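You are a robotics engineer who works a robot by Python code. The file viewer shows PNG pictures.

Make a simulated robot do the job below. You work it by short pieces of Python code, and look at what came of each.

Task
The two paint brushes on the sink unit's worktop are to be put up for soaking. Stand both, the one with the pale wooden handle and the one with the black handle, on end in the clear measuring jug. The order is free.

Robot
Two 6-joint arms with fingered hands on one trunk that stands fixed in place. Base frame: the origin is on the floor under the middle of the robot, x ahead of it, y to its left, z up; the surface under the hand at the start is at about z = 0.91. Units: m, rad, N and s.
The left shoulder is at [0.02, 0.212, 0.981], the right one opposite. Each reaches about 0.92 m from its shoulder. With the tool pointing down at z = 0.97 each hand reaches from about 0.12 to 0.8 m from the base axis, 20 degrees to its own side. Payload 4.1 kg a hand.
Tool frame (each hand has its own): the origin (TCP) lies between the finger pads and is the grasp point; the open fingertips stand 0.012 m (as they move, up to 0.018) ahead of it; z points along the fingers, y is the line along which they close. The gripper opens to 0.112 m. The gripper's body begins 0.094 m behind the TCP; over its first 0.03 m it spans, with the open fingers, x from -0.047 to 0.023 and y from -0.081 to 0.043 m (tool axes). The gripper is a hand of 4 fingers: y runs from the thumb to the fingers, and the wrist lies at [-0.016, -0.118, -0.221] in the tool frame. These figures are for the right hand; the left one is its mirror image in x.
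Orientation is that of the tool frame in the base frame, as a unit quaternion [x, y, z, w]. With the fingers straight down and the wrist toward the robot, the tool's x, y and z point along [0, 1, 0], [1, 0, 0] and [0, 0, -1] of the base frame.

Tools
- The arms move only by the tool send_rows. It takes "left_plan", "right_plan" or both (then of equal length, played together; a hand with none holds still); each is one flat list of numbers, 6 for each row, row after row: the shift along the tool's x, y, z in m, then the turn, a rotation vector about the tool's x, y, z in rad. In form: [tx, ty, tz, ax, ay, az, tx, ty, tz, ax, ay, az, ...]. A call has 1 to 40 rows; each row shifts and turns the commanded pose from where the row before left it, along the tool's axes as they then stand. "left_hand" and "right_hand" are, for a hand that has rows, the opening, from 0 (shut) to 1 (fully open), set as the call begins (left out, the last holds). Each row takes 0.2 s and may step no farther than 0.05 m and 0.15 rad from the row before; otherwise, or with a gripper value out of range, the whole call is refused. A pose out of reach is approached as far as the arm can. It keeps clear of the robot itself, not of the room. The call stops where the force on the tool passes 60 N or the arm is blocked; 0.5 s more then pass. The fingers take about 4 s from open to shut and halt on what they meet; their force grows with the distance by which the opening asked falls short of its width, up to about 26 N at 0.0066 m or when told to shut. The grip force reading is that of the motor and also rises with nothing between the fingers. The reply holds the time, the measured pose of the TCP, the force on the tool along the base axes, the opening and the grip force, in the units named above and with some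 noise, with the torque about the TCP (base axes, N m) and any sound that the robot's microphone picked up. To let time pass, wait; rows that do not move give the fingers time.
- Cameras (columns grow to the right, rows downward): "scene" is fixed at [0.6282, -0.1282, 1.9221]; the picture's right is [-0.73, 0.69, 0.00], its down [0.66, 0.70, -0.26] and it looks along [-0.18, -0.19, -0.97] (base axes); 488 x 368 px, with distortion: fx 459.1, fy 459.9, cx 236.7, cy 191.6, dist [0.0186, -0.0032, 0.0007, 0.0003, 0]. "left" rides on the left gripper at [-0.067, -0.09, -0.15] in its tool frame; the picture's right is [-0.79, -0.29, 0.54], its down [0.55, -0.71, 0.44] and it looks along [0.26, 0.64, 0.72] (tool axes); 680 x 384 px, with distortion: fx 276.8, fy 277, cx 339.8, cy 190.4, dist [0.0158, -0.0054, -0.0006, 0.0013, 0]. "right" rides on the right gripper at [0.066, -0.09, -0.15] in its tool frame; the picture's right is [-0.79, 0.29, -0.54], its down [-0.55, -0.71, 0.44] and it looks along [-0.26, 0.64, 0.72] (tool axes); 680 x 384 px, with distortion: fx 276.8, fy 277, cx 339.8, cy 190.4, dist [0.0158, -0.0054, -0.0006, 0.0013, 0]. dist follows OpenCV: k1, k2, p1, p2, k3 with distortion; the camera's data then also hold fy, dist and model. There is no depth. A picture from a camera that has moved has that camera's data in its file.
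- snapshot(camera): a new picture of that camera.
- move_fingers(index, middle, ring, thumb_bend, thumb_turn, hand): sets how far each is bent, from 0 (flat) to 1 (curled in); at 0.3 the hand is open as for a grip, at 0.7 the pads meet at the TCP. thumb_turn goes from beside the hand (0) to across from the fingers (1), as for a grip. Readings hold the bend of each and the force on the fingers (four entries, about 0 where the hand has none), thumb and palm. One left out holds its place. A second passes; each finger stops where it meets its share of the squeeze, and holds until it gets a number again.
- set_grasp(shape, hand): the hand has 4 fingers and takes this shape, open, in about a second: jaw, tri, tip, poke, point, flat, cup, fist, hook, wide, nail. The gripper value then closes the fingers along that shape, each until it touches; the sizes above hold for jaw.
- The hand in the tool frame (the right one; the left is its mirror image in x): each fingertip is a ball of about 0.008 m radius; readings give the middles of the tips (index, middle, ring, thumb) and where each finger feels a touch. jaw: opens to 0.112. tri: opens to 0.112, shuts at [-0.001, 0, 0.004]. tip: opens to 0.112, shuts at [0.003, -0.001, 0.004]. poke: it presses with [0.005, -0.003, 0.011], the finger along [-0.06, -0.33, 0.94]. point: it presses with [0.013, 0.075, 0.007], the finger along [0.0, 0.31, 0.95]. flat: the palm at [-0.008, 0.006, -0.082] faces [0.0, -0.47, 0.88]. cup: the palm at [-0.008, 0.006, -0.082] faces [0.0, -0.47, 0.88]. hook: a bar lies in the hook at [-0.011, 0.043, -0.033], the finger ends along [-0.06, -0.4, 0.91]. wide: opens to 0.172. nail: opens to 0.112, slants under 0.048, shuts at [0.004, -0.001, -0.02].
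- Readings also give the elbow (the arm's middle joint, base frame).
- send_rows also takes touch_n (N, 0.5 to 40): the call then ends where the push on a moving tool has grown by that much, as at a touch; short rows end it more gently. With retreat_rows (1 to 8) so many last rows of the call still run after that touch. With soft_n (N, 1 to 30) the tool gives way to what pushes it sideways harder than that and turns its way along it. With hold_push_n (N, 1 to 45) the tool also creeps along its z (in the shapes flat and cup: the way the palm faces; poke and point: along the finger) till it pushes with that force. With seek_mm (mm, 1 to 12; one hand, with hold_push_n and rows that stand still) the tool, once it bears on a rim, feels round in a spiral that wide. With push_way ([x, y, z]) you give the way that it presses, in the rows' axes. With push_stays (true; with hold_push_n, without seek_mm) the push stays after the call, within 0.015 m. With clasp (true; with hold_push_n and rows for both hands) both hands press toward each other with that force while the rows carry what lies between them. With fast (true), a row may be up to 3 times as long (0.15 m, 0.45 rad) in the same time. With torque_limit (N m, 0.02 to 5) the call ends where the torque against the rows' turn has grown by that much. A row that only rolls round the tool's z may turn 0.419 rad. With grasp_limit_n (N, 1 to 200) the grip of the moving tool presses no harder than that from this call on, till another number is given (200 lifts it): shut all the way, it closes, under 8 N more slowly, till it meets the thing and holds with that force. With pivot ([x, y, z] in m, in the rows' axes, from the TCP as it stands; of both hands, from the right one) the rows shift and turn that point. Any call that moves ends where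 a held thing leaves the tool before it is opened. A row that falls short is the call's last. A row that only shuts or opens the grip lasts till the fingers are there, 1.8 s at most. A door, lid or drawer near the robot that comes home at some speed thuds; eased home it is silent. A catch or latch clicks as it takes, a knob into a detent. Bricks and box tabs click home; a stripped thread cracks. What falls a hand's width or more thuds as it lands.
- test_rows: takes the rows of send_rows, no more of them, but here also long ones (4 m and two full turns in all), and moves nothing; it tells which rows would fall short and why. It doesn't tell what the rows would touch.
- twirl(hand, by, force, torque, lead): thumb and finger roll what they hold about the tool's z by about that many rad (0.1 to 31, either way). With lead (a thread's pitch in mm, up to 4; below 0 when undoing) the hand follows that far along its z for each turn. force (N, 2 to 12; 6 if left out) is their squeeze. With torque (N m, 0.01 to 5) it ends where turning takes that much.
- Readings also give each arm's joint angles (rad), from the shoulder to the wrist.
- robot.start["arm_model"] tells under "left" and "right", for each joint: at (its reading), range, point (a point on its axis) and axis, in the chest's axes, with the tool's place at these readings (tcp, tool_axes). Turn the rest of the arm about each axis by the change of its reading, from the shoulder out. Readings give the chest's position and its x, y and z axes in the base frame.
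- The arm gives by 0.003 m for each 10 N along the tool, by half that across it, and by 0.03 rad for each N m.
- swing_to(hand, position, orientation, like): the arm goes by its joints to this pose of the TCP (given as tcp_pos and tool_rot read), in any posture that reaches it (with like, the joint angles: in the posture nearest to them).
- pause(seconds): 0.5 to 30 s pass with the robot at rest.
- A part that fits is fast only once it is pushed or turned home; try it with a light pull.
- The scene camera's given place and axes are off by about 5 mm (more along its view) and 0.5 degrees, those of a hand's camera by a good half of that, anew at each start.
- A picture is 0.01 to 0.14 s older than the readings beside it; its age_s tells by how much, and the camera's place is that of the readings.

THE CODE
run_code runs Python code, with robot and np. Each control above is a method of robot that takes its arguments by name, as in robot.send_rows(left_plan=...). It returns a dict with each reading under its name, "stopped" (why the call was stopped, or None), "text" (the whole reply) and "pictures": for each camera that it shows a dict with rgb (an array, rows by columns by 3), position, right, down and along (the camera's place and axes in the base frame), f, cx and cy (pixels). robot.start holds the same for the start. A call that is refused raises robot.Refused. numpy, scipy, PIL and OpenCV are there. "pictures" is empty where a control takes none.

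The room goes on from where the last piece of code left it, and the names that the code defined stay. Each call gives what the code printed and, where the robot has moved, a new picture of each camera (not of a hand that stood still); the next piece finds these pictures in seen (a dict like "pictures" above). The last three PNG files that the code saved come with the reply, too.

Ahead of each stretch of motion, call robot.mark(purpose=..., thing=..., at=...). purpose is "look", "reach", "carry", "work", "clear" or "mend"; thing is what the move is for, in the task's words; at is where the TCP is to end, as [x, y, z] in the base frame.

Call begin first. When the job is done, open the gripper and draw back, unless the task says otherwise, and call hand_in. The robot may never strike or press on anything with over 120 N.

Request:
begin()

```text
The code runs in /workdir/runs/start0.
t: 0.0
left_tcp_pos: [0.3183, -0.0326, 1.226]
left_tool_rot: [0.86, 0.51, -0.001, 0.0]
left_contact_force: [0.3, -0.4, -0.1]
left_torque: [0.0, 0.02, 0.01]
left_grip_width: 0.1117
left_gripper_force: 0.1
left_shape: jaw
left_bend: [0.3, 0.3, 0.3, 0.3, 0.97]
left_finger forces: [0.1, 0.0, 0.0, 0.0, 0.0, 0.0]
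left_fingertips: [[-0.0117, 0.0638, 0.0041], [0.0111, 0.0639, 0.0034], [0.0345, 0.0644, 0.0001], [0.0004, -0.0645, 0.002]]
left_joint angles: [-1.147, 0.14, 0.0, 1.618, -0.546, 1.192, 0.703]
left_elbow: [0.056, 0.2604, 1.3488]
right_tcp_pos: [0.3414, -0.389, 1.2529]
right_tool_rot: [0.859, 0.511, 0.001, 0.0]
right_contact_force: [0.5, -0.2, 0.4]
right_torque: [-0.01, 0.03, 0.01]
right_grip_width: 0.1116
right_gripper_force: 0.0
right_shape: jaw
right_bend: [0.3, 0.3, 0.3, 0.3, 0.97]
right_finger forces: [0.1, 0.0, 0.0, 0.0, 0.1, 0.1]
right_fingertips: [[0.0126, 0.0625, 0.004], [-0.0117, 0.0646, 0.004], [-0.0344, 0.0638, -0.0007], [0.0001, -0.0638, 0.0014]]
right_joint angles: [-0.407, -0.225, 0.0, 1.585, -0.796, 1.443, 0.763]
right_elbow: [-0.0245, -0.3557, 1.3227]
chest position: [0.0007, -0.0005, 0.9808]
chest axes: [[1.0, 0.0, 0.0], [0.0, 1.0, 0.0], [0.0, 0.0, 1.0]]
at 0 s; pictures: scene, right, left
```

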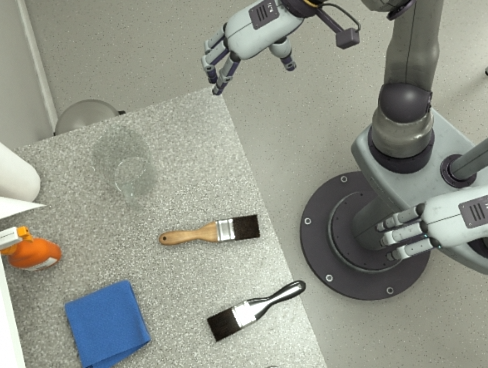

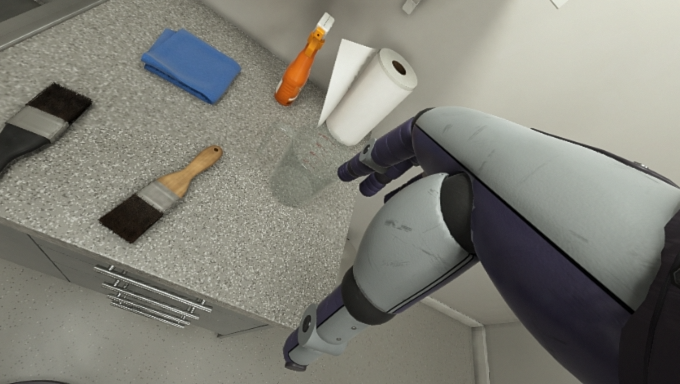

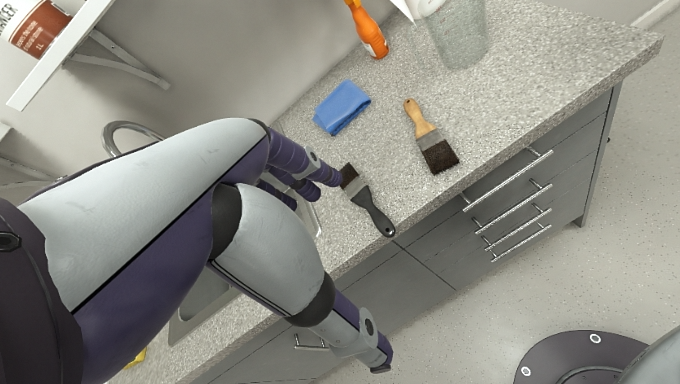

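```python
import numpy as np, cv2
from PIL import Image
from scipy.spatial.transform import Rotation as Rot
S=robot.start
print(S.keys())
for k,v in S['pictures'].items():
    print(k,{a:b for a,b in v.items() if a!='rgb'})
print(S['arm_model'])
P0=S['pictures']
def save(p,name,box=None,s=3):
    im=Image.fromarray(p['rgb'])
    if box: im=im.crop(box)
    im=im.resize((int(im.width*s),int(im.height*s)),Image.BICUBIC); im.save(name)
save(P0['scene'],'s.png',s=3);save(P0['right'],'r.png',s=2.2);save(P0['left'],'l.png',s=2.2)
```

```text
dict_keys(['stopped', 'text', 't', 'left_tcp_pos', 'left_tool_rot', 'left_contact_force', 'left_torque', 'left_grip_width', 'left_gripper_force', 'left_shape', 'left_bend', 'left_finger forces', 'left_fingertips', 'left_joint angles', 'left_elbow', 'right_tcp_pos', 'right_tool_rot', 'right_contact_force', 'right_torque', 'right_grip_width', 'right_gripper_force', 'right_shape', 'right_bend', 'right_finger forces', 'right_fingertips', 'right_joint angles', 'right_elbow', 'chest position', 'chest axes', 'pictures', 'arm_model'])
scene {'position': array([ 0.6282, -0.1282,  1.9221]), 'right': array([-0.7261,  0.6876,  0.    ]), 'down': array([ 0.6638,  0.701 , -0.2609]), 'along': array([-0.1794, -0.1894, -0.9654]), 'f': 459.1, 'cx': 236.7, 'cy': 191.6, 'fy': 459.9, 'dist': array([ 0.0186, -0.0032,  0.0007,  0.0003,  0.    ]), 'model': 'radial', 'age_s': 0.101}
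right {'position': array([ 0.2938, -0.2868,  1.4015]), 'right': array([-0.1286, -0.8335,  0.5374]), 'down': array([-0.8882, -0.1442, -0.4362]), 'along': array([ 0.441 , -0.5334, -0.7218]), 'f': 276.8, 'cx': 339.8, 'cy': 190.4, 'fy': 277.0, 'dist': array([ 0.0158, -0.0054, -0.0006,  0.0013,  0.    ]), 'model': 'radial', 'age_s': 0.041}
left {'position': array([ 0.209 , -0.0456,  1.3745]), 'right': array([-0.6309, -0.5584, -0.5387]), 'down': array([-0.3579,  0.8254, -0.4365]), 'along': array([ 0.6884, -0.0826, -0.7206]), 'f': 276.8, 'cx': 339.8, 'cy': 190.4, 'fy': 277.0, 'dist': array([ 0.0158, -0.0054, -0.0006,  0.0013,  0.    ]), 'model': 'radial', 'age_s': 0.046}
{'left': {'at': [-1.14668, 0.14032, 0.0, 1.61844, -0.54594, 1.19189, 0.70284], 'range': [[-2.25147, 2.25147], [-1.46608, 2.05949], [0.0, 0.0], [0.03491, 2.56563], [-2.86234, 2.86234], [-2.00713, 2.00713], [-3.00197, 3.00197]], 'point': [[0.02, 0.1566, -0.1514], [0.02, 0.2119, 0.0], [0.0264, 0.2365, 0.1087], [0.0562, 0.2612, 0.369], [0.0953, 0.1863, 0.4164], [0.2238, 0.0399, 0.4658], [0.2607, 0.0197, 0.4099]], 'axis': [[0.0, 0.3429, 0.9394], [0.9114, 0.3865, -0.1411], [0.0, 0.0, 0.0], [0.9114, 0.3865, -0.1411], [-0.4042, 0.9052, -0.1314], [0.8189, 0.4221, 0.3889], [-0.5281, 0.2887, 0.7986]], 'slides': [False, False, False, False, False, False, False], 'tcp': [0.3196, -0.0313, 0.2445], 'tool_axes': [[0.4795, 0.8775, -0.0001], [0.8775, -0.4795, 0.0001], [0.0, -0.0002, -1.0]]}, 'right': {'at': [-0.40596, -0.22567, 0.0, 1.58511, -0.79587, 1.44286, 0.76271], 'range': [[-2.25147, 2.25147], [-1.46608, 2.05949], [0.0, 0.0], [0.03491, 2.56563], [-2.86234, 2.86234], [-2.00713, 2.00713], [-3.00197, 3.00197]], 'point': [[0.02, -0.1566, -0.1514], [0.02, -0.2119, 0.0], [-0.003, -0.2585, 0.0989], [-0.024, -0.3569, 0.3419], [0.0497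, -0.3457, 0.4039], [0.2299, -0.3465, 0.4928], [0.2669, -0.3666, 0.4369]], 'axis': [[0.0, 0.3429, -0.9394], [-0.395, 0.863, 0.315], [0.0, 0.0, 0.0], [-0.395, 0.863, 0.315], [0.8983, 0.2908, 0.3295], [-0.1387, 0.899, -0.4155], [0.5283, -0.2877, -0.7988]], 'slides': [False, False, False, False, False, False, False], 'tcp': [0.3416, -0.3885, 0.2714], 'tool_axes': [[0.4785, 0.8781, 0.0002], [0.8781, -0.4784, -0.0003], [-0.0002, 0.0003, -1.0]]}}
at 0 s; pictures: s.png, r.png, l.png
```

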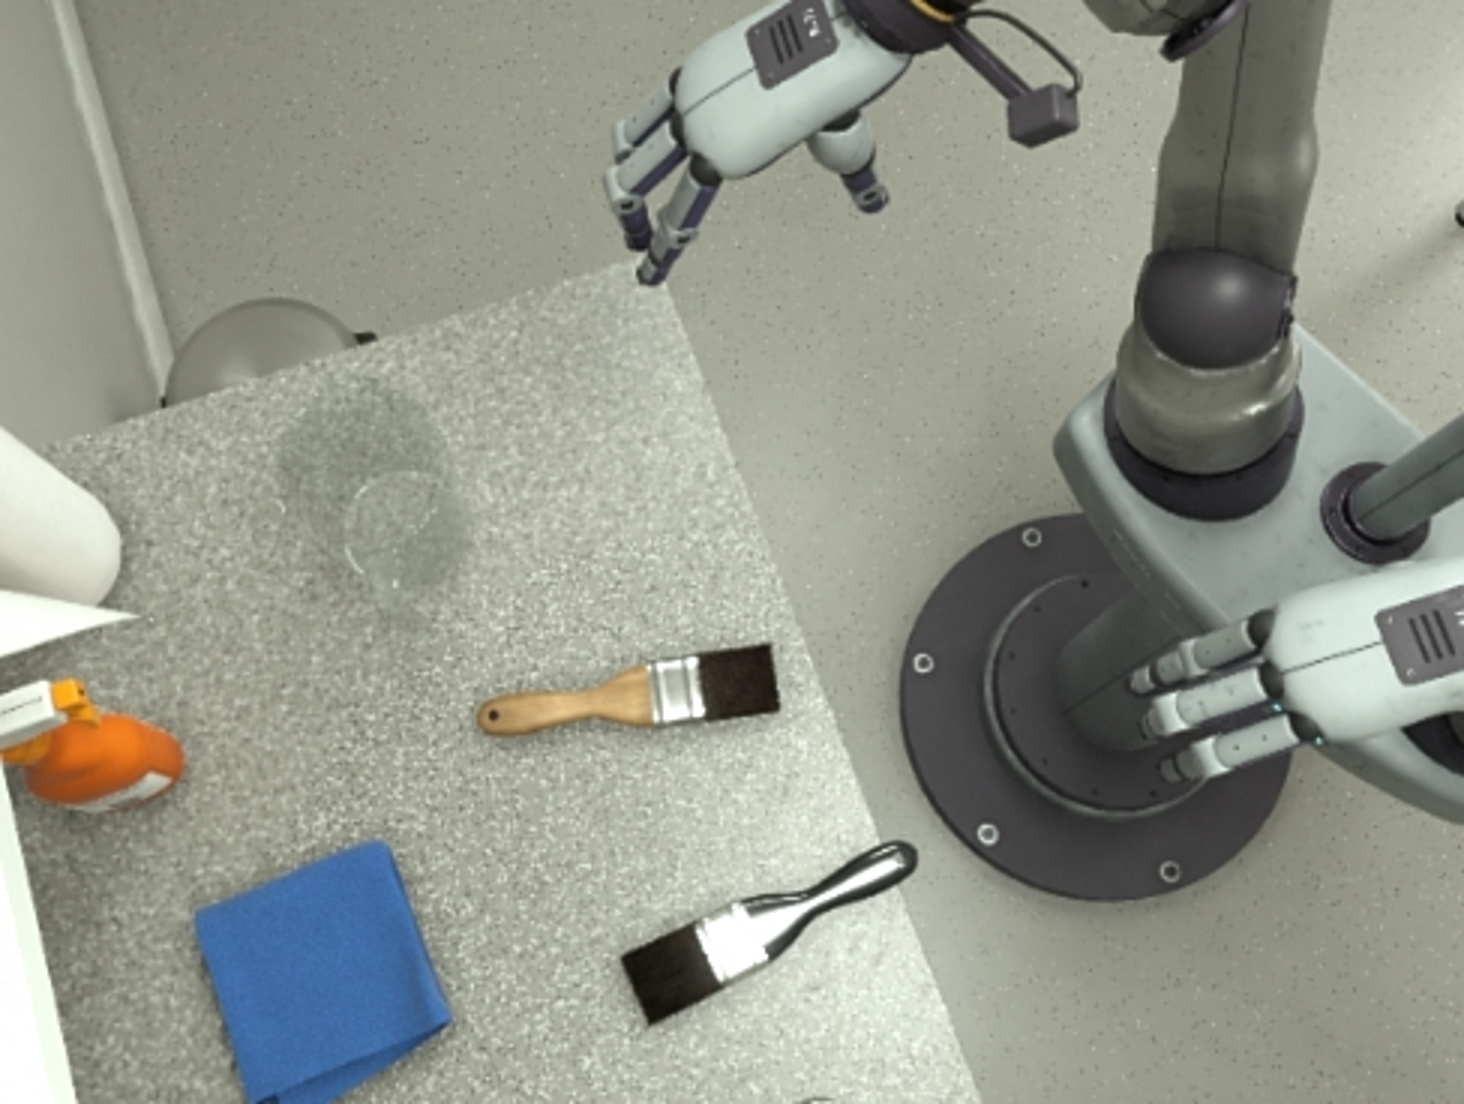

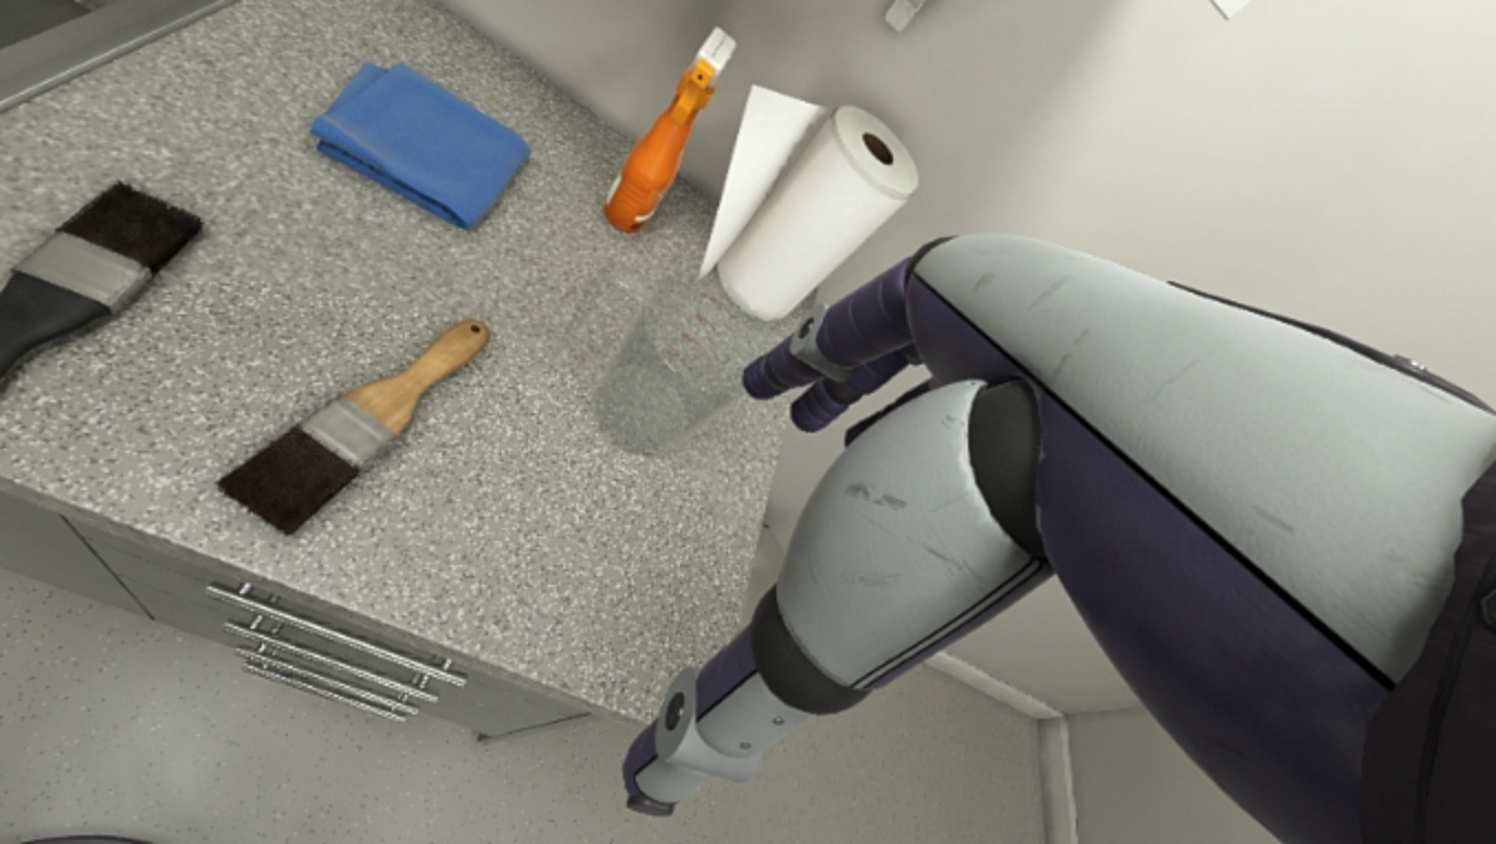

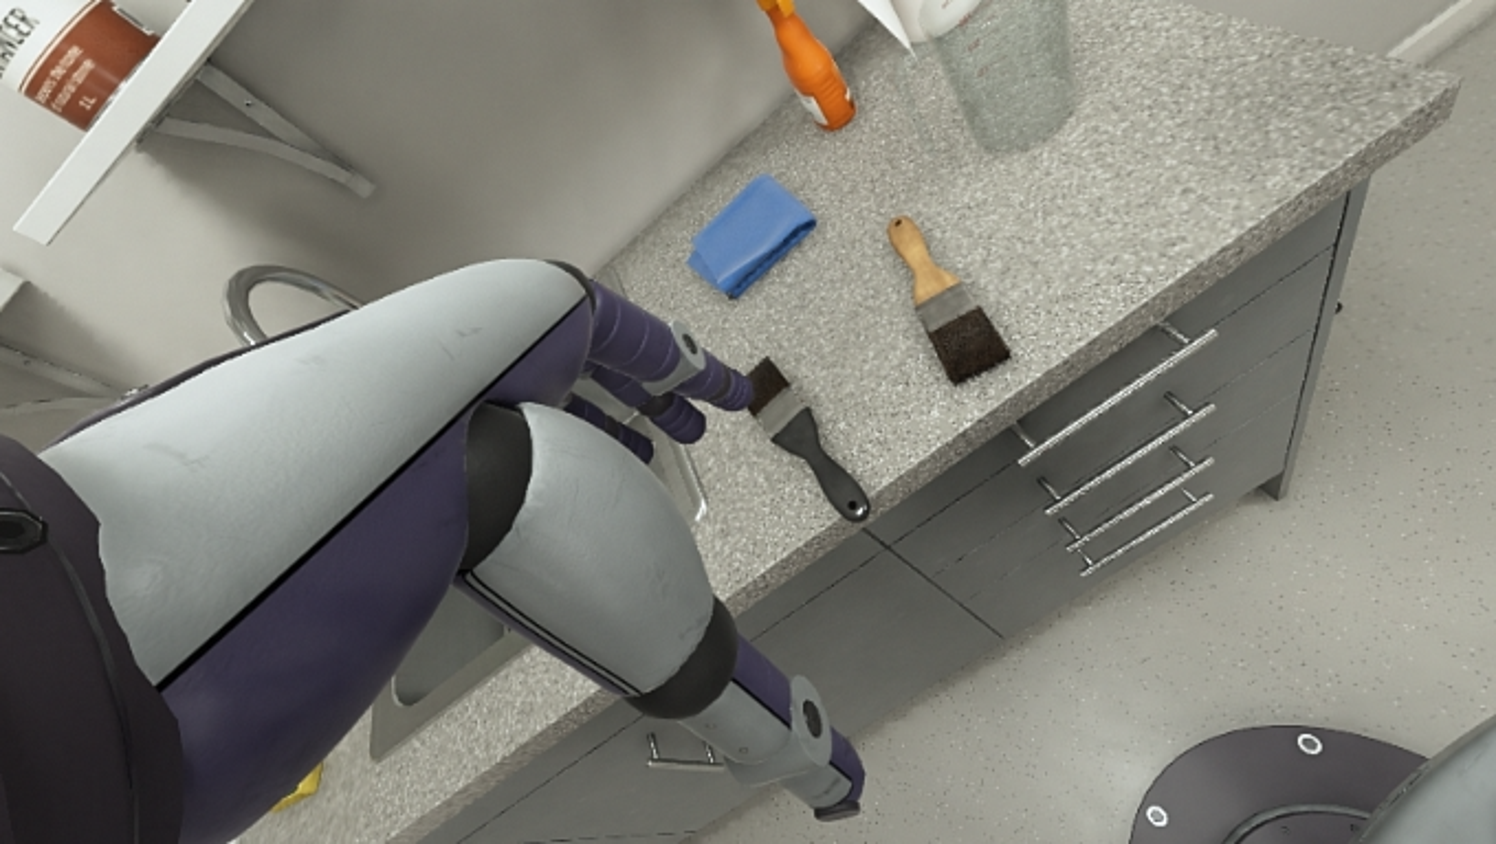

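```python
def ray(p,u,v):
    K=np.array([[p['f'],0,p['cx']],[0,p['fy'],p['cy']],[0,0,1]])
    xy=cv2.undistortPoints(np.array([[[u,v]]],float),K,np.array(p['dist']))[0,0]
    d=xy[0]*p['right']+xy[1]*p['down']+p['along']
    return np.array(p['position']),d/np.linalg.norm(d)
def onz(p,u,v,z):
    o,d=ray(p,u,v); return o+d*(z-o[2])/d[2]
def proj(p,X):
    X=np.atleast_2d(X)-p['position']
    c=np.stack([X@p['right'],X@p['down'],X@p['along']],1)
    K=np.array([[p['f'],0,p['cx']],[0,p['fy'],p['cy']],[0,0,1]])
    return cv2.projectPoints(c,np.zeros(3),np.zeros(3),K,np.array(p['dist']))[0][:,0]
def tri(obs):
    A=np.zeros((3,3));b=np.zeros(3)
    rs=[ray(p,u,v) for p,u,v in obs]
    for o,d in rs:
        M=np.eye(3)-np.outer(d,d);A+=M;b+=M@o
    X=np.linalg.solve(A,b)
    return X,[round(float(np.linalg.norm(np.cross(X-o,d))),4) for o,d in rs]
def avg(cam,n=6):
    ps=[robot.snapshot(camera=cam)['pictures'][cam] for i in range(n)]
    p=dict(ps[-1]); p['rgb']=np.mean([q['rgb'].astype(float) for q in ps],0).round().astype(np.uint8)
    for k in ['position','right','down','along']: p[k]=np.mean([q[k] for q in ps],0)
    return p
A0={c:avg(c) for c in ['scene','right','left']}
def zoom(p,name,box,s,grid=10,pts=None):
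    im=Image.fromarray(p['rgb']).crop(box); im=im.resize((im.width*s,im.height*s),Image.BICUBIC)
    a=np.array(im)
    for u in range((box[0]//grid+1)*grid,box[2],grid):
        x=int((u-box[0]+.5)*s); cv2.line(a,(x,0),(x,8),(255,0,0),1); cv2.putText(a,str(u),(x-12,20),0,.4,(255,0,0),1)
    for v in range((box[1]//grid+1)*grid,box[3],grid):
        y=int((v-box[1]+.5)*s); cv2.line(a,(0,y),(8,y),(255,0,0),1); cv2.putText(a,str(v),(10,y+4),0,.4,(255,0,0),1)
    if pts is not None:
        for u,v in proj(p,pts):
            cv2.circle(a,(int((u-box[0]+.5)*s),int((v-box[1]+.5)*s)),2,(255,0,0),-1)
    Image.fromarray(a).save(name)
s,r,l=A0['scene'],A0['right'],A0['left']
def S3(x,y): return (s,x/3-.5,y/3-.5)
def R2(x,y): return (r,x/2.2-.5,y/2.2-.5)
def L2(x,y): return (l,x/2.2-.5,y/2.2-.5)
print('wood hole',tri([S3(494,715),R2(475,329),L2(899,223)]))
print('wood br corner1',tri([S3(772,645),R2(290,533),L2(1010,355)]))
print('wood br corner2',tri([S3(780,711),R2(219,484),L2(955,383)]))
print('black hole',tri([S3(900,858),L2(853,505)]))
print('black c1',tri([S3(621,958),R2(203,222),L2(768,357)]))
print('black c2',tri([S3(649,1024),R2(121,182)]))
print('corner',tri([S3(660,255),L2(1461,78)]))
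zoom(s,'s.png',(70,100,190,230),8)
zoom(r,'r.png',(240,100,380,230),8)
zoom(l,'l.png',(390,0,520,100),8)
```

```text
wood hole (array([ 0.63096705, -0.36016699,  0.91524762]), [0.0012, 0.0038, 0.0029])
wood br corner1 (array([ 0.44506157, -0.25802934,  0.90765892]), [0.0018, 0.0027, 0.0013])
wood br corner2 (array([ 0.47505683, -0.21721427,  0.90838833]), [0.001, 0.0024, 0.0016])
black hole (array([ 0.48696575, -0.08004101,  0.91641283]), [0.0014, 0.0014])
black c1 (array([ 0.67876748, -0.16895671,  0.91446241]), [0.001, 0.0015, 0.0009])
black c2 (array([ 0.69366522, -0.12258324,  0.91960443]), [0.0004, 0.0004])
corner (array([ 0.27941537, -0.55802243,  0.89620299]), [0.0011, 0.0011])
at 0 s; pictures: s.png, r.png, l.png
```

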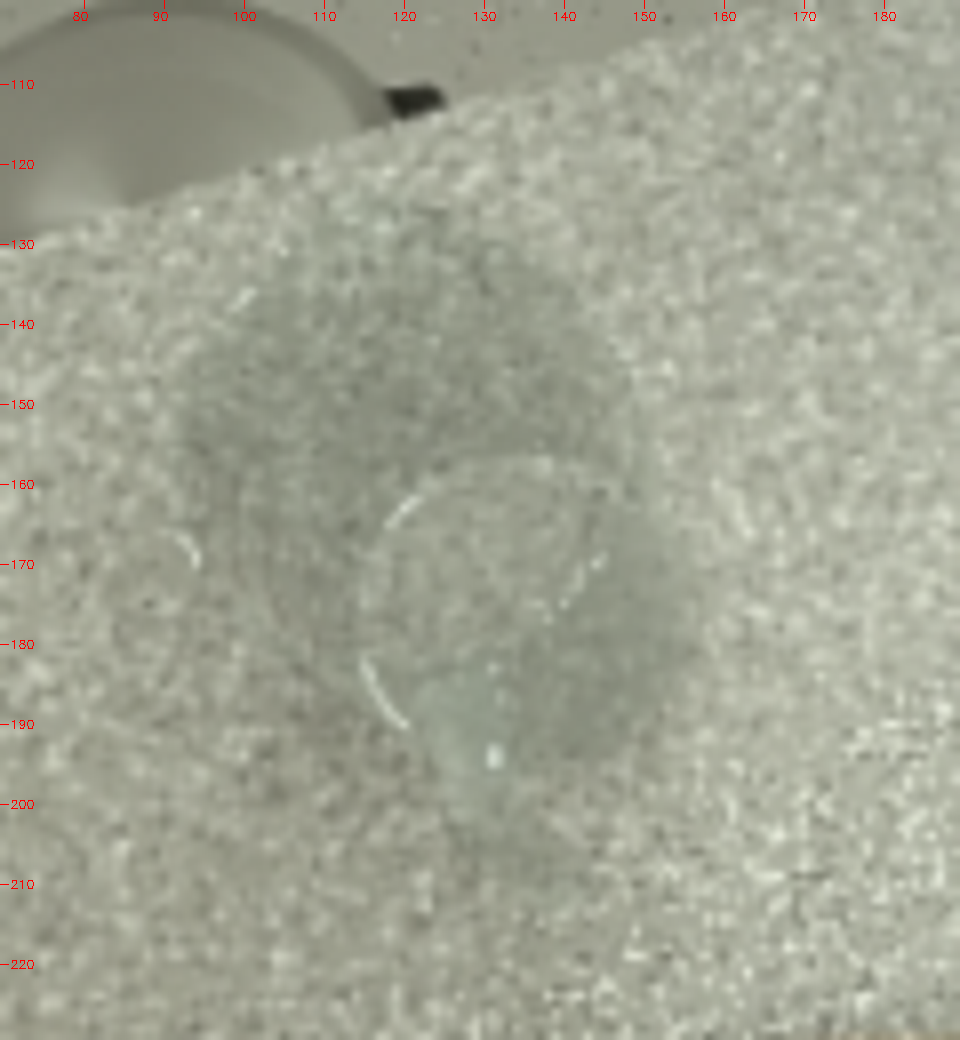

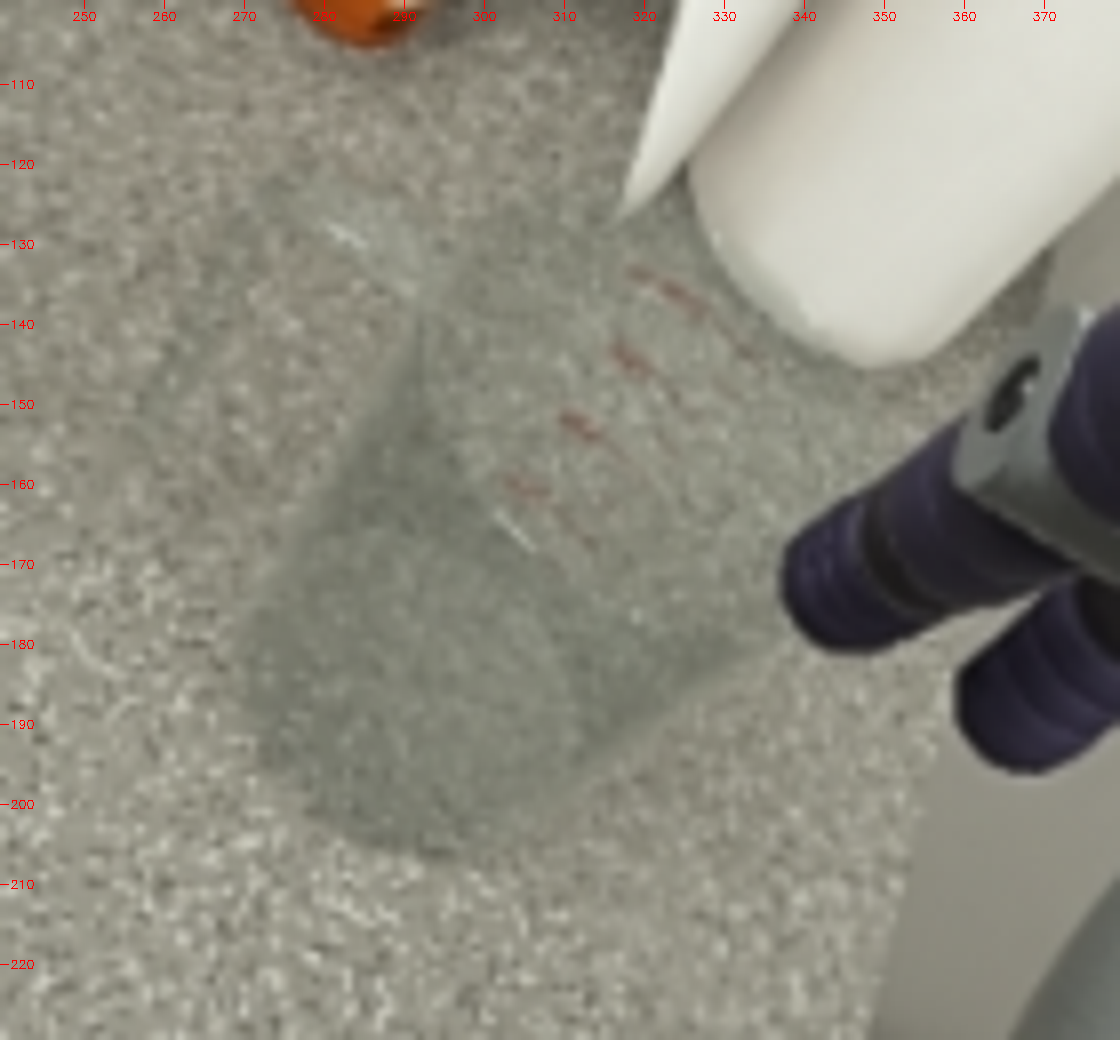

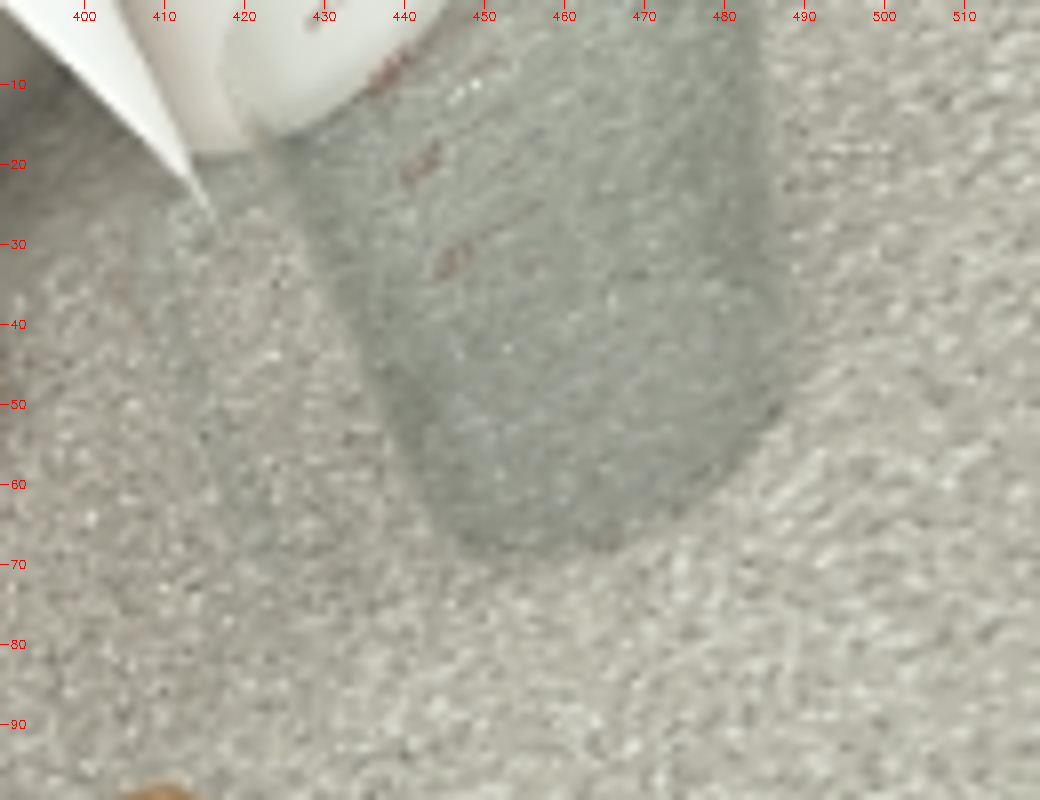

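```python
print(onz(s,136,176.5,0.905),onz(r,291,186,0.905),onz(l,464,50,0.905))
print(tri([(s,136,176.5),(r,291,186),(l,464,50)]))
print(tri([(s,121,155.5),(r,324,151)]))
def circ(c,rad,z,n=48):
    t=np.linspace(0,2*np.pi,n,endpoint=False); return np.stack([c[0]+rad*np.cos(t),c[1]+rad*np.sin(t),0*t+z],1)
from scipy.optimize import least_squares
def dcirc(p,pts,c,rad,z):
    q=proj(p,circ(c,rad,z,720)); return [np.min(np.linalg.norm(q-np.array(a),axis=1)) for a in pts]
def res(x):
    c=x[:2];rb,rt,zt,z0=x[2:]
    o=[]
    o+=dcirc(s,[(120,163),(115,174),(117,186),(134,156.5),(145,159),(157,178),(152,189),(143,195)],c,rb,z0+.003)
    o+=dcirc(r,[(270,183),(272,194),(281,203),(294,207),(304,204)],c,rb,z0)
    o+=dcirc(l,[(446,66),(456,69),(467,67.5),(479,60),(487,50),(489,42)],c,rb,z0)
    o+=dcirc(s,[(100,136.5),(92,153),(94,168),(140,175),(144,169.5),(149,148),(139,133),(124,184)],c,rt,zt)
    o+=dcirc(r,[(304,166),(292,143),(295,154),(318,176),(330,178),(302,126),(314,125)],c,rt,zt)
    o+=dcirc(l,[(448,10.5),(422,14),(417.5,6),(430,16)],c,rt,zt)
    return np.array(o)
f=least_squares(res,[.58,-.51,.048,.058,1.04,.905],loss='soft_l1',diff_step=1e-3);print(f.x,f.fun.round(1))
J=f.x
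pts=np.vstack([circ(J[:2],J[2],J[5]),circ(J[:2],J[3],J[4])])
zoom(s,'s.png',(70,100,190,230),8,pts=pts)
zoom(r,'r.png',(240,100,380,230),8,pts=pts)
zoom(l,'l.png',(390,0,520,100),8,pts=pts)
```

```text
[ 0.5835093  -0.51421714  0.905     ] [ 0.58678373 -0.52236758  0.905     ] [ 0.58155939 -0.51832569  0.905     ]
(array([ 0.5832071 , -0.5176984 ,  0.90619382]), [0.0037, 0.0041, 0.0021])
(array([ 0.58245072, -0.51610995,  1.05414216]), [0.0041, 0.0041])
[ 0.58358218 -0.51654092  0.04845112  0.05794261  1.04889816  0.90020722] [0.5 0.2 0.4 0.1 1.  0.8 0.8 0.4 3.6 2.7 2.3 0.9 1.  1.5 0.1 1.3 1.1 1.2
 2.1 0.2 0.6 0.3 1.  0.3 0.6 0.4 2.1 2.1 1.1 1.5 1.7 1.9 0.3 0.8 2.1 0.8
 1.2 2.2]
at 0 s; pictures: s.png, r.png, l.png
```

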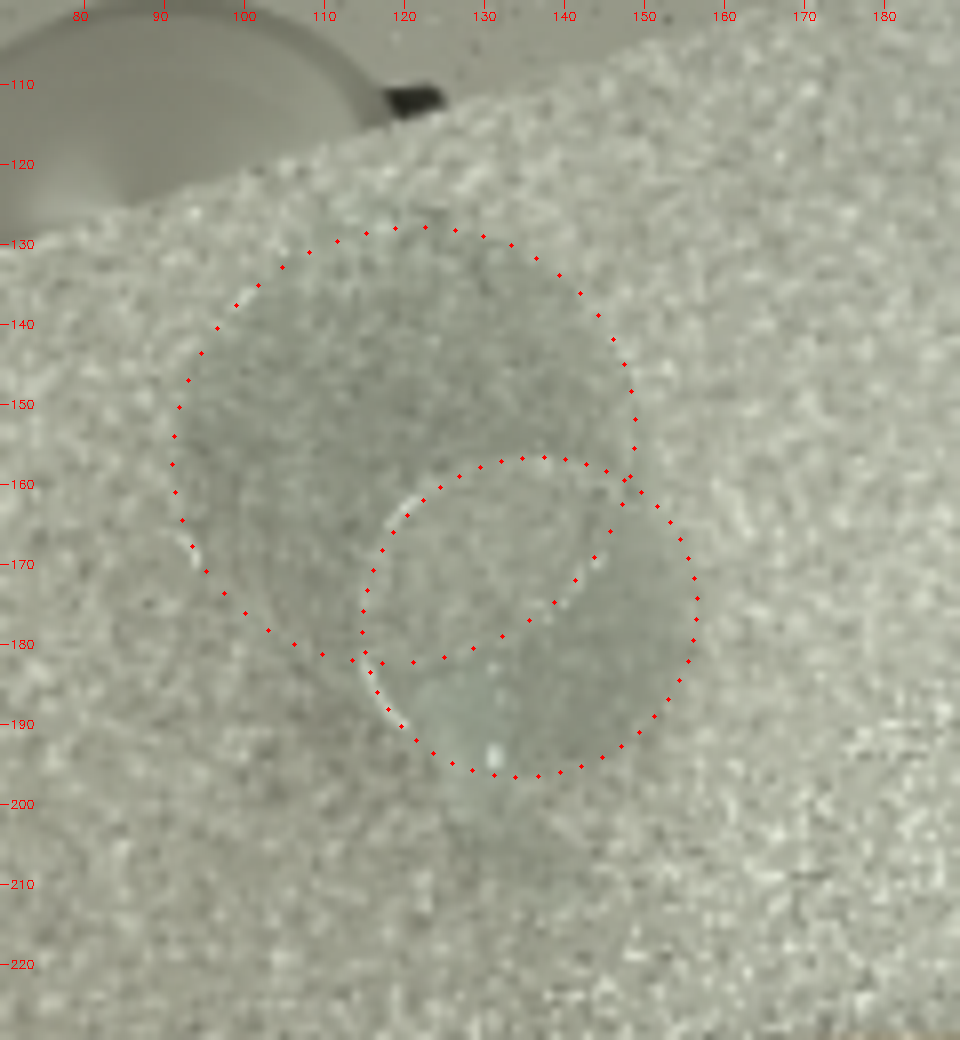

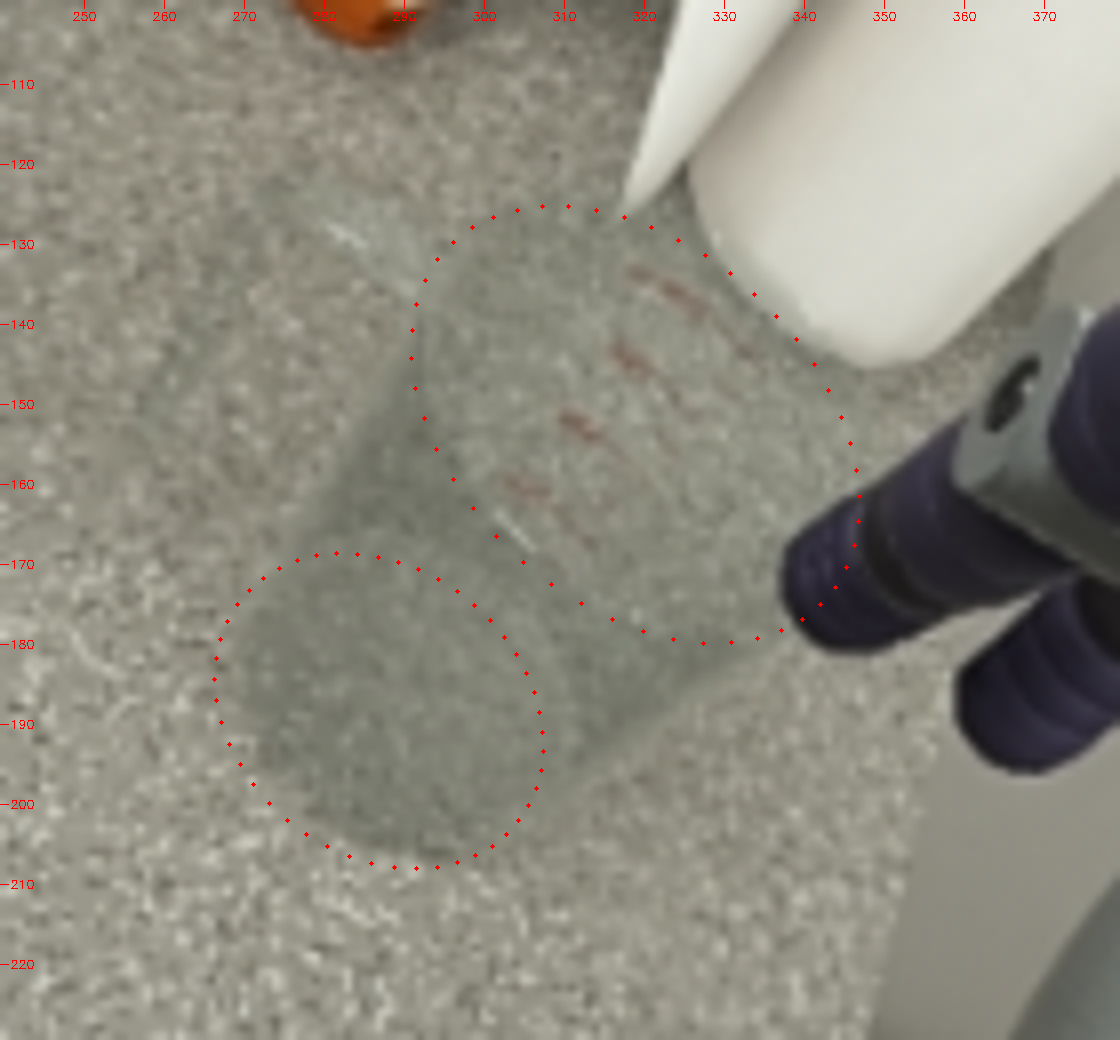

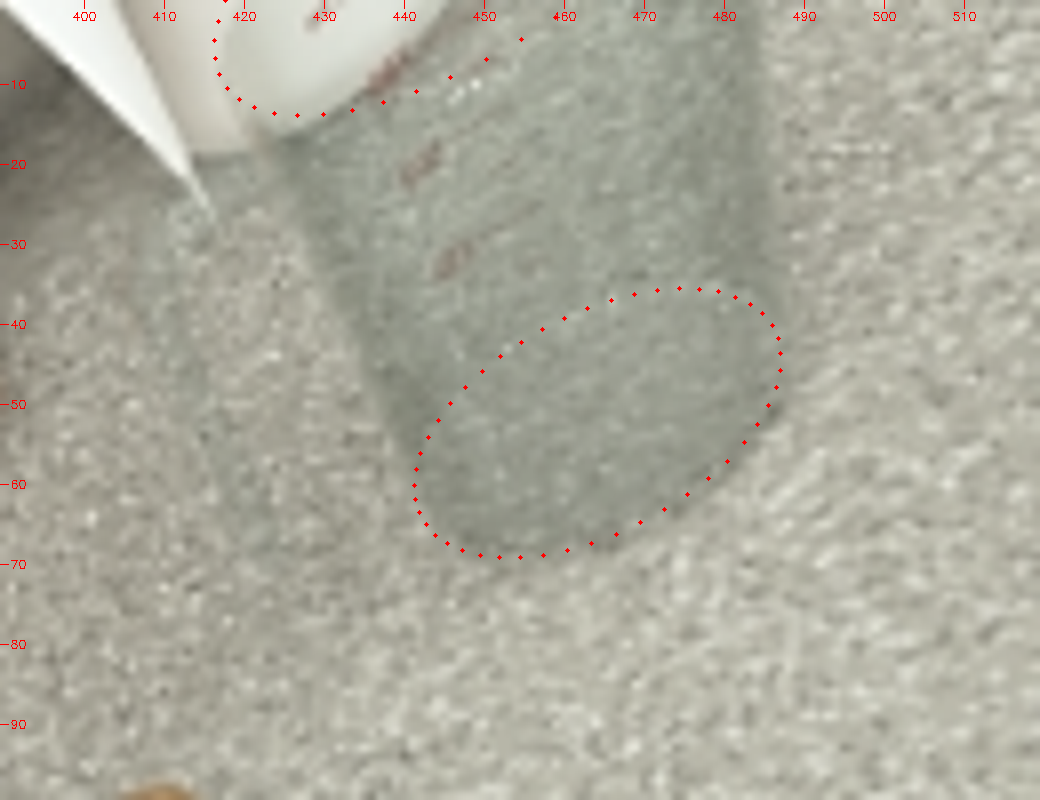

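```python
def ortho(p,c,ax,z,L=0.3,W=0.12,res=0.0003):
    ax=np.array([ax[0],ax[1],0.]);ax/=np.linalg.norm(ax);ay=np.cross([0,0,1.],ax)
    a=np.arange(-L/2,L/2,res);b=np.arange(W/2,-W/2,-res)
    Aa,Bb=np.meshgrid(a,b)
    X=np.array([c[0],c[1],z])+Aa[...,None]*ax+Bb[...,None]*ay
    q=proj(p,X.reshape(-1,3)).reshape(*Aa.shape,2).astype(np.float32)
    im=cv2.remap(p['rgb'],q[...,0],q[...,1],cv2.INTER_CUBIC)
    for k in np.arange(-20,21):
        x=int((k*.01+L/2)/res); y=int((W/2-k*.01)/res)
        cv2.line(im,(x,0),(x,6),(255,0,0),1); cv2.line(im,(0,y),(6,y),(255,0,0),1)
        if k%2==0: cv2.putText(im,str(k),(x-6,18),0,.4,(255,0,0),1); cv2.putText(im,str(k),(8,y+4),0,.4,(255,0,0),1)
        cv2.circle(im,(x,int(W/2/res)),1,(255,0,0),-1)
    return im
cw=(0.55,-0.302);aw=(0.813,-0.582)
cb=(0.582,-0.111);ab=(-0.949,0.315)
Image.fromarray(np.vstack([ortho(p,cw,aw,0.915) for p in (s,r,l)])).save('w.png')
Image.fromarray(np.vstack([ortho(p,cb,ab,0.915) for p in (s,r,l)])).save('b.png')
AM=S['arm_model'];CH=np.array([0,0,0.981])
def fk(q,h='right'):
    m=AM[h];R=np.eye(3);t=np.zeros(3);pts=[]
    for i in range(7):
        p=np.array(m['point'][i]);a=np.array(m['axis'][i])
        pts.append(R@p+t+CH)
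        if np.linalg.norm(a)<.1: continue
        Ri=Rot.from_rotvec(a/np.linalg.norm(a)*(q[i]-m['at'][i])).as_matrix()
        t=t+R@(p-Ri@p);R=R@Ri
    T=Rot.from_matrix(np.array(m['tool_axes']).T).as_matrix()
    return R@np.array(m['tcp'])+t+CH,R@T,np.array(pts)
IDX=[0,1,3,4,5,6]
def ik(p,R,q0,h='right'):
    rg=np.array(AM[h]['range'])[IDX]
    def f(x):
        q=np.zeros(7);q[IDX]=x;pp,RR,_=fk(q,h)
        return np.r_[pp-p,0.3*Rot.from_matrix(RR@R.T).as_rotvec()]
    o=least_squares(f,np.clip(np.array(q0)[IDX],rg[:,0]+1e-4,rg[:,1]-1e-4),bounds=(rg[:,0],rg[:,1]))
    q=np.zeros(7);q[IDX]=o.x;return q,np.linalg.norm(o.fun)
print(fk(S['right_joint angles']))
print('roll',tri([R2(760,285),S3(60,555)]),'spray',tri([R2(625,215),L2(833,112),S3(140,765)]))
print('roll top',onz(r,877/2.2,148/2.2,1.14))
```

```text
(array([ 0.34185692, -0.38808622,  1.25241449]), array([[ 4.77735465e-01,  8.78503686e-01, -3.15171718e-04],
       [ 8.78503741e-01, -4.77735457e-01,  1.04903687e-04],
       [-5.84104292e-05, -3.26995745e-04, -9.99999945e-01]]), array([[ 0.02      , -0.1566    ,  0.8296    ],
       [ 0.02000004, -0.2119    ,  0.981     ],
       [-0.0029227 , -0.25850107,  1.07991743],
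       [-0.02375201, -0.35686152,  1.32294813],
       [ 0.04994286, -0.3455628 ,  1.38493631],
       [ 0.23015151, -0.34613262,  1.47382056],
       [ 0.26716066, -0.36621367,  1.41791981]]))
roll (array([ 0.78507794, -0.6795106 ,  0.92458796]), [0.0065, 0.0065]) spray (array([ 0.84263741, -0.51205855,  0.90899736]), [0.002, 0.0012, 0.0009])
roll top [ 0.80174989 -0.69337808  1.14      ]
at 0 s; pictures: w.png, b.png
```

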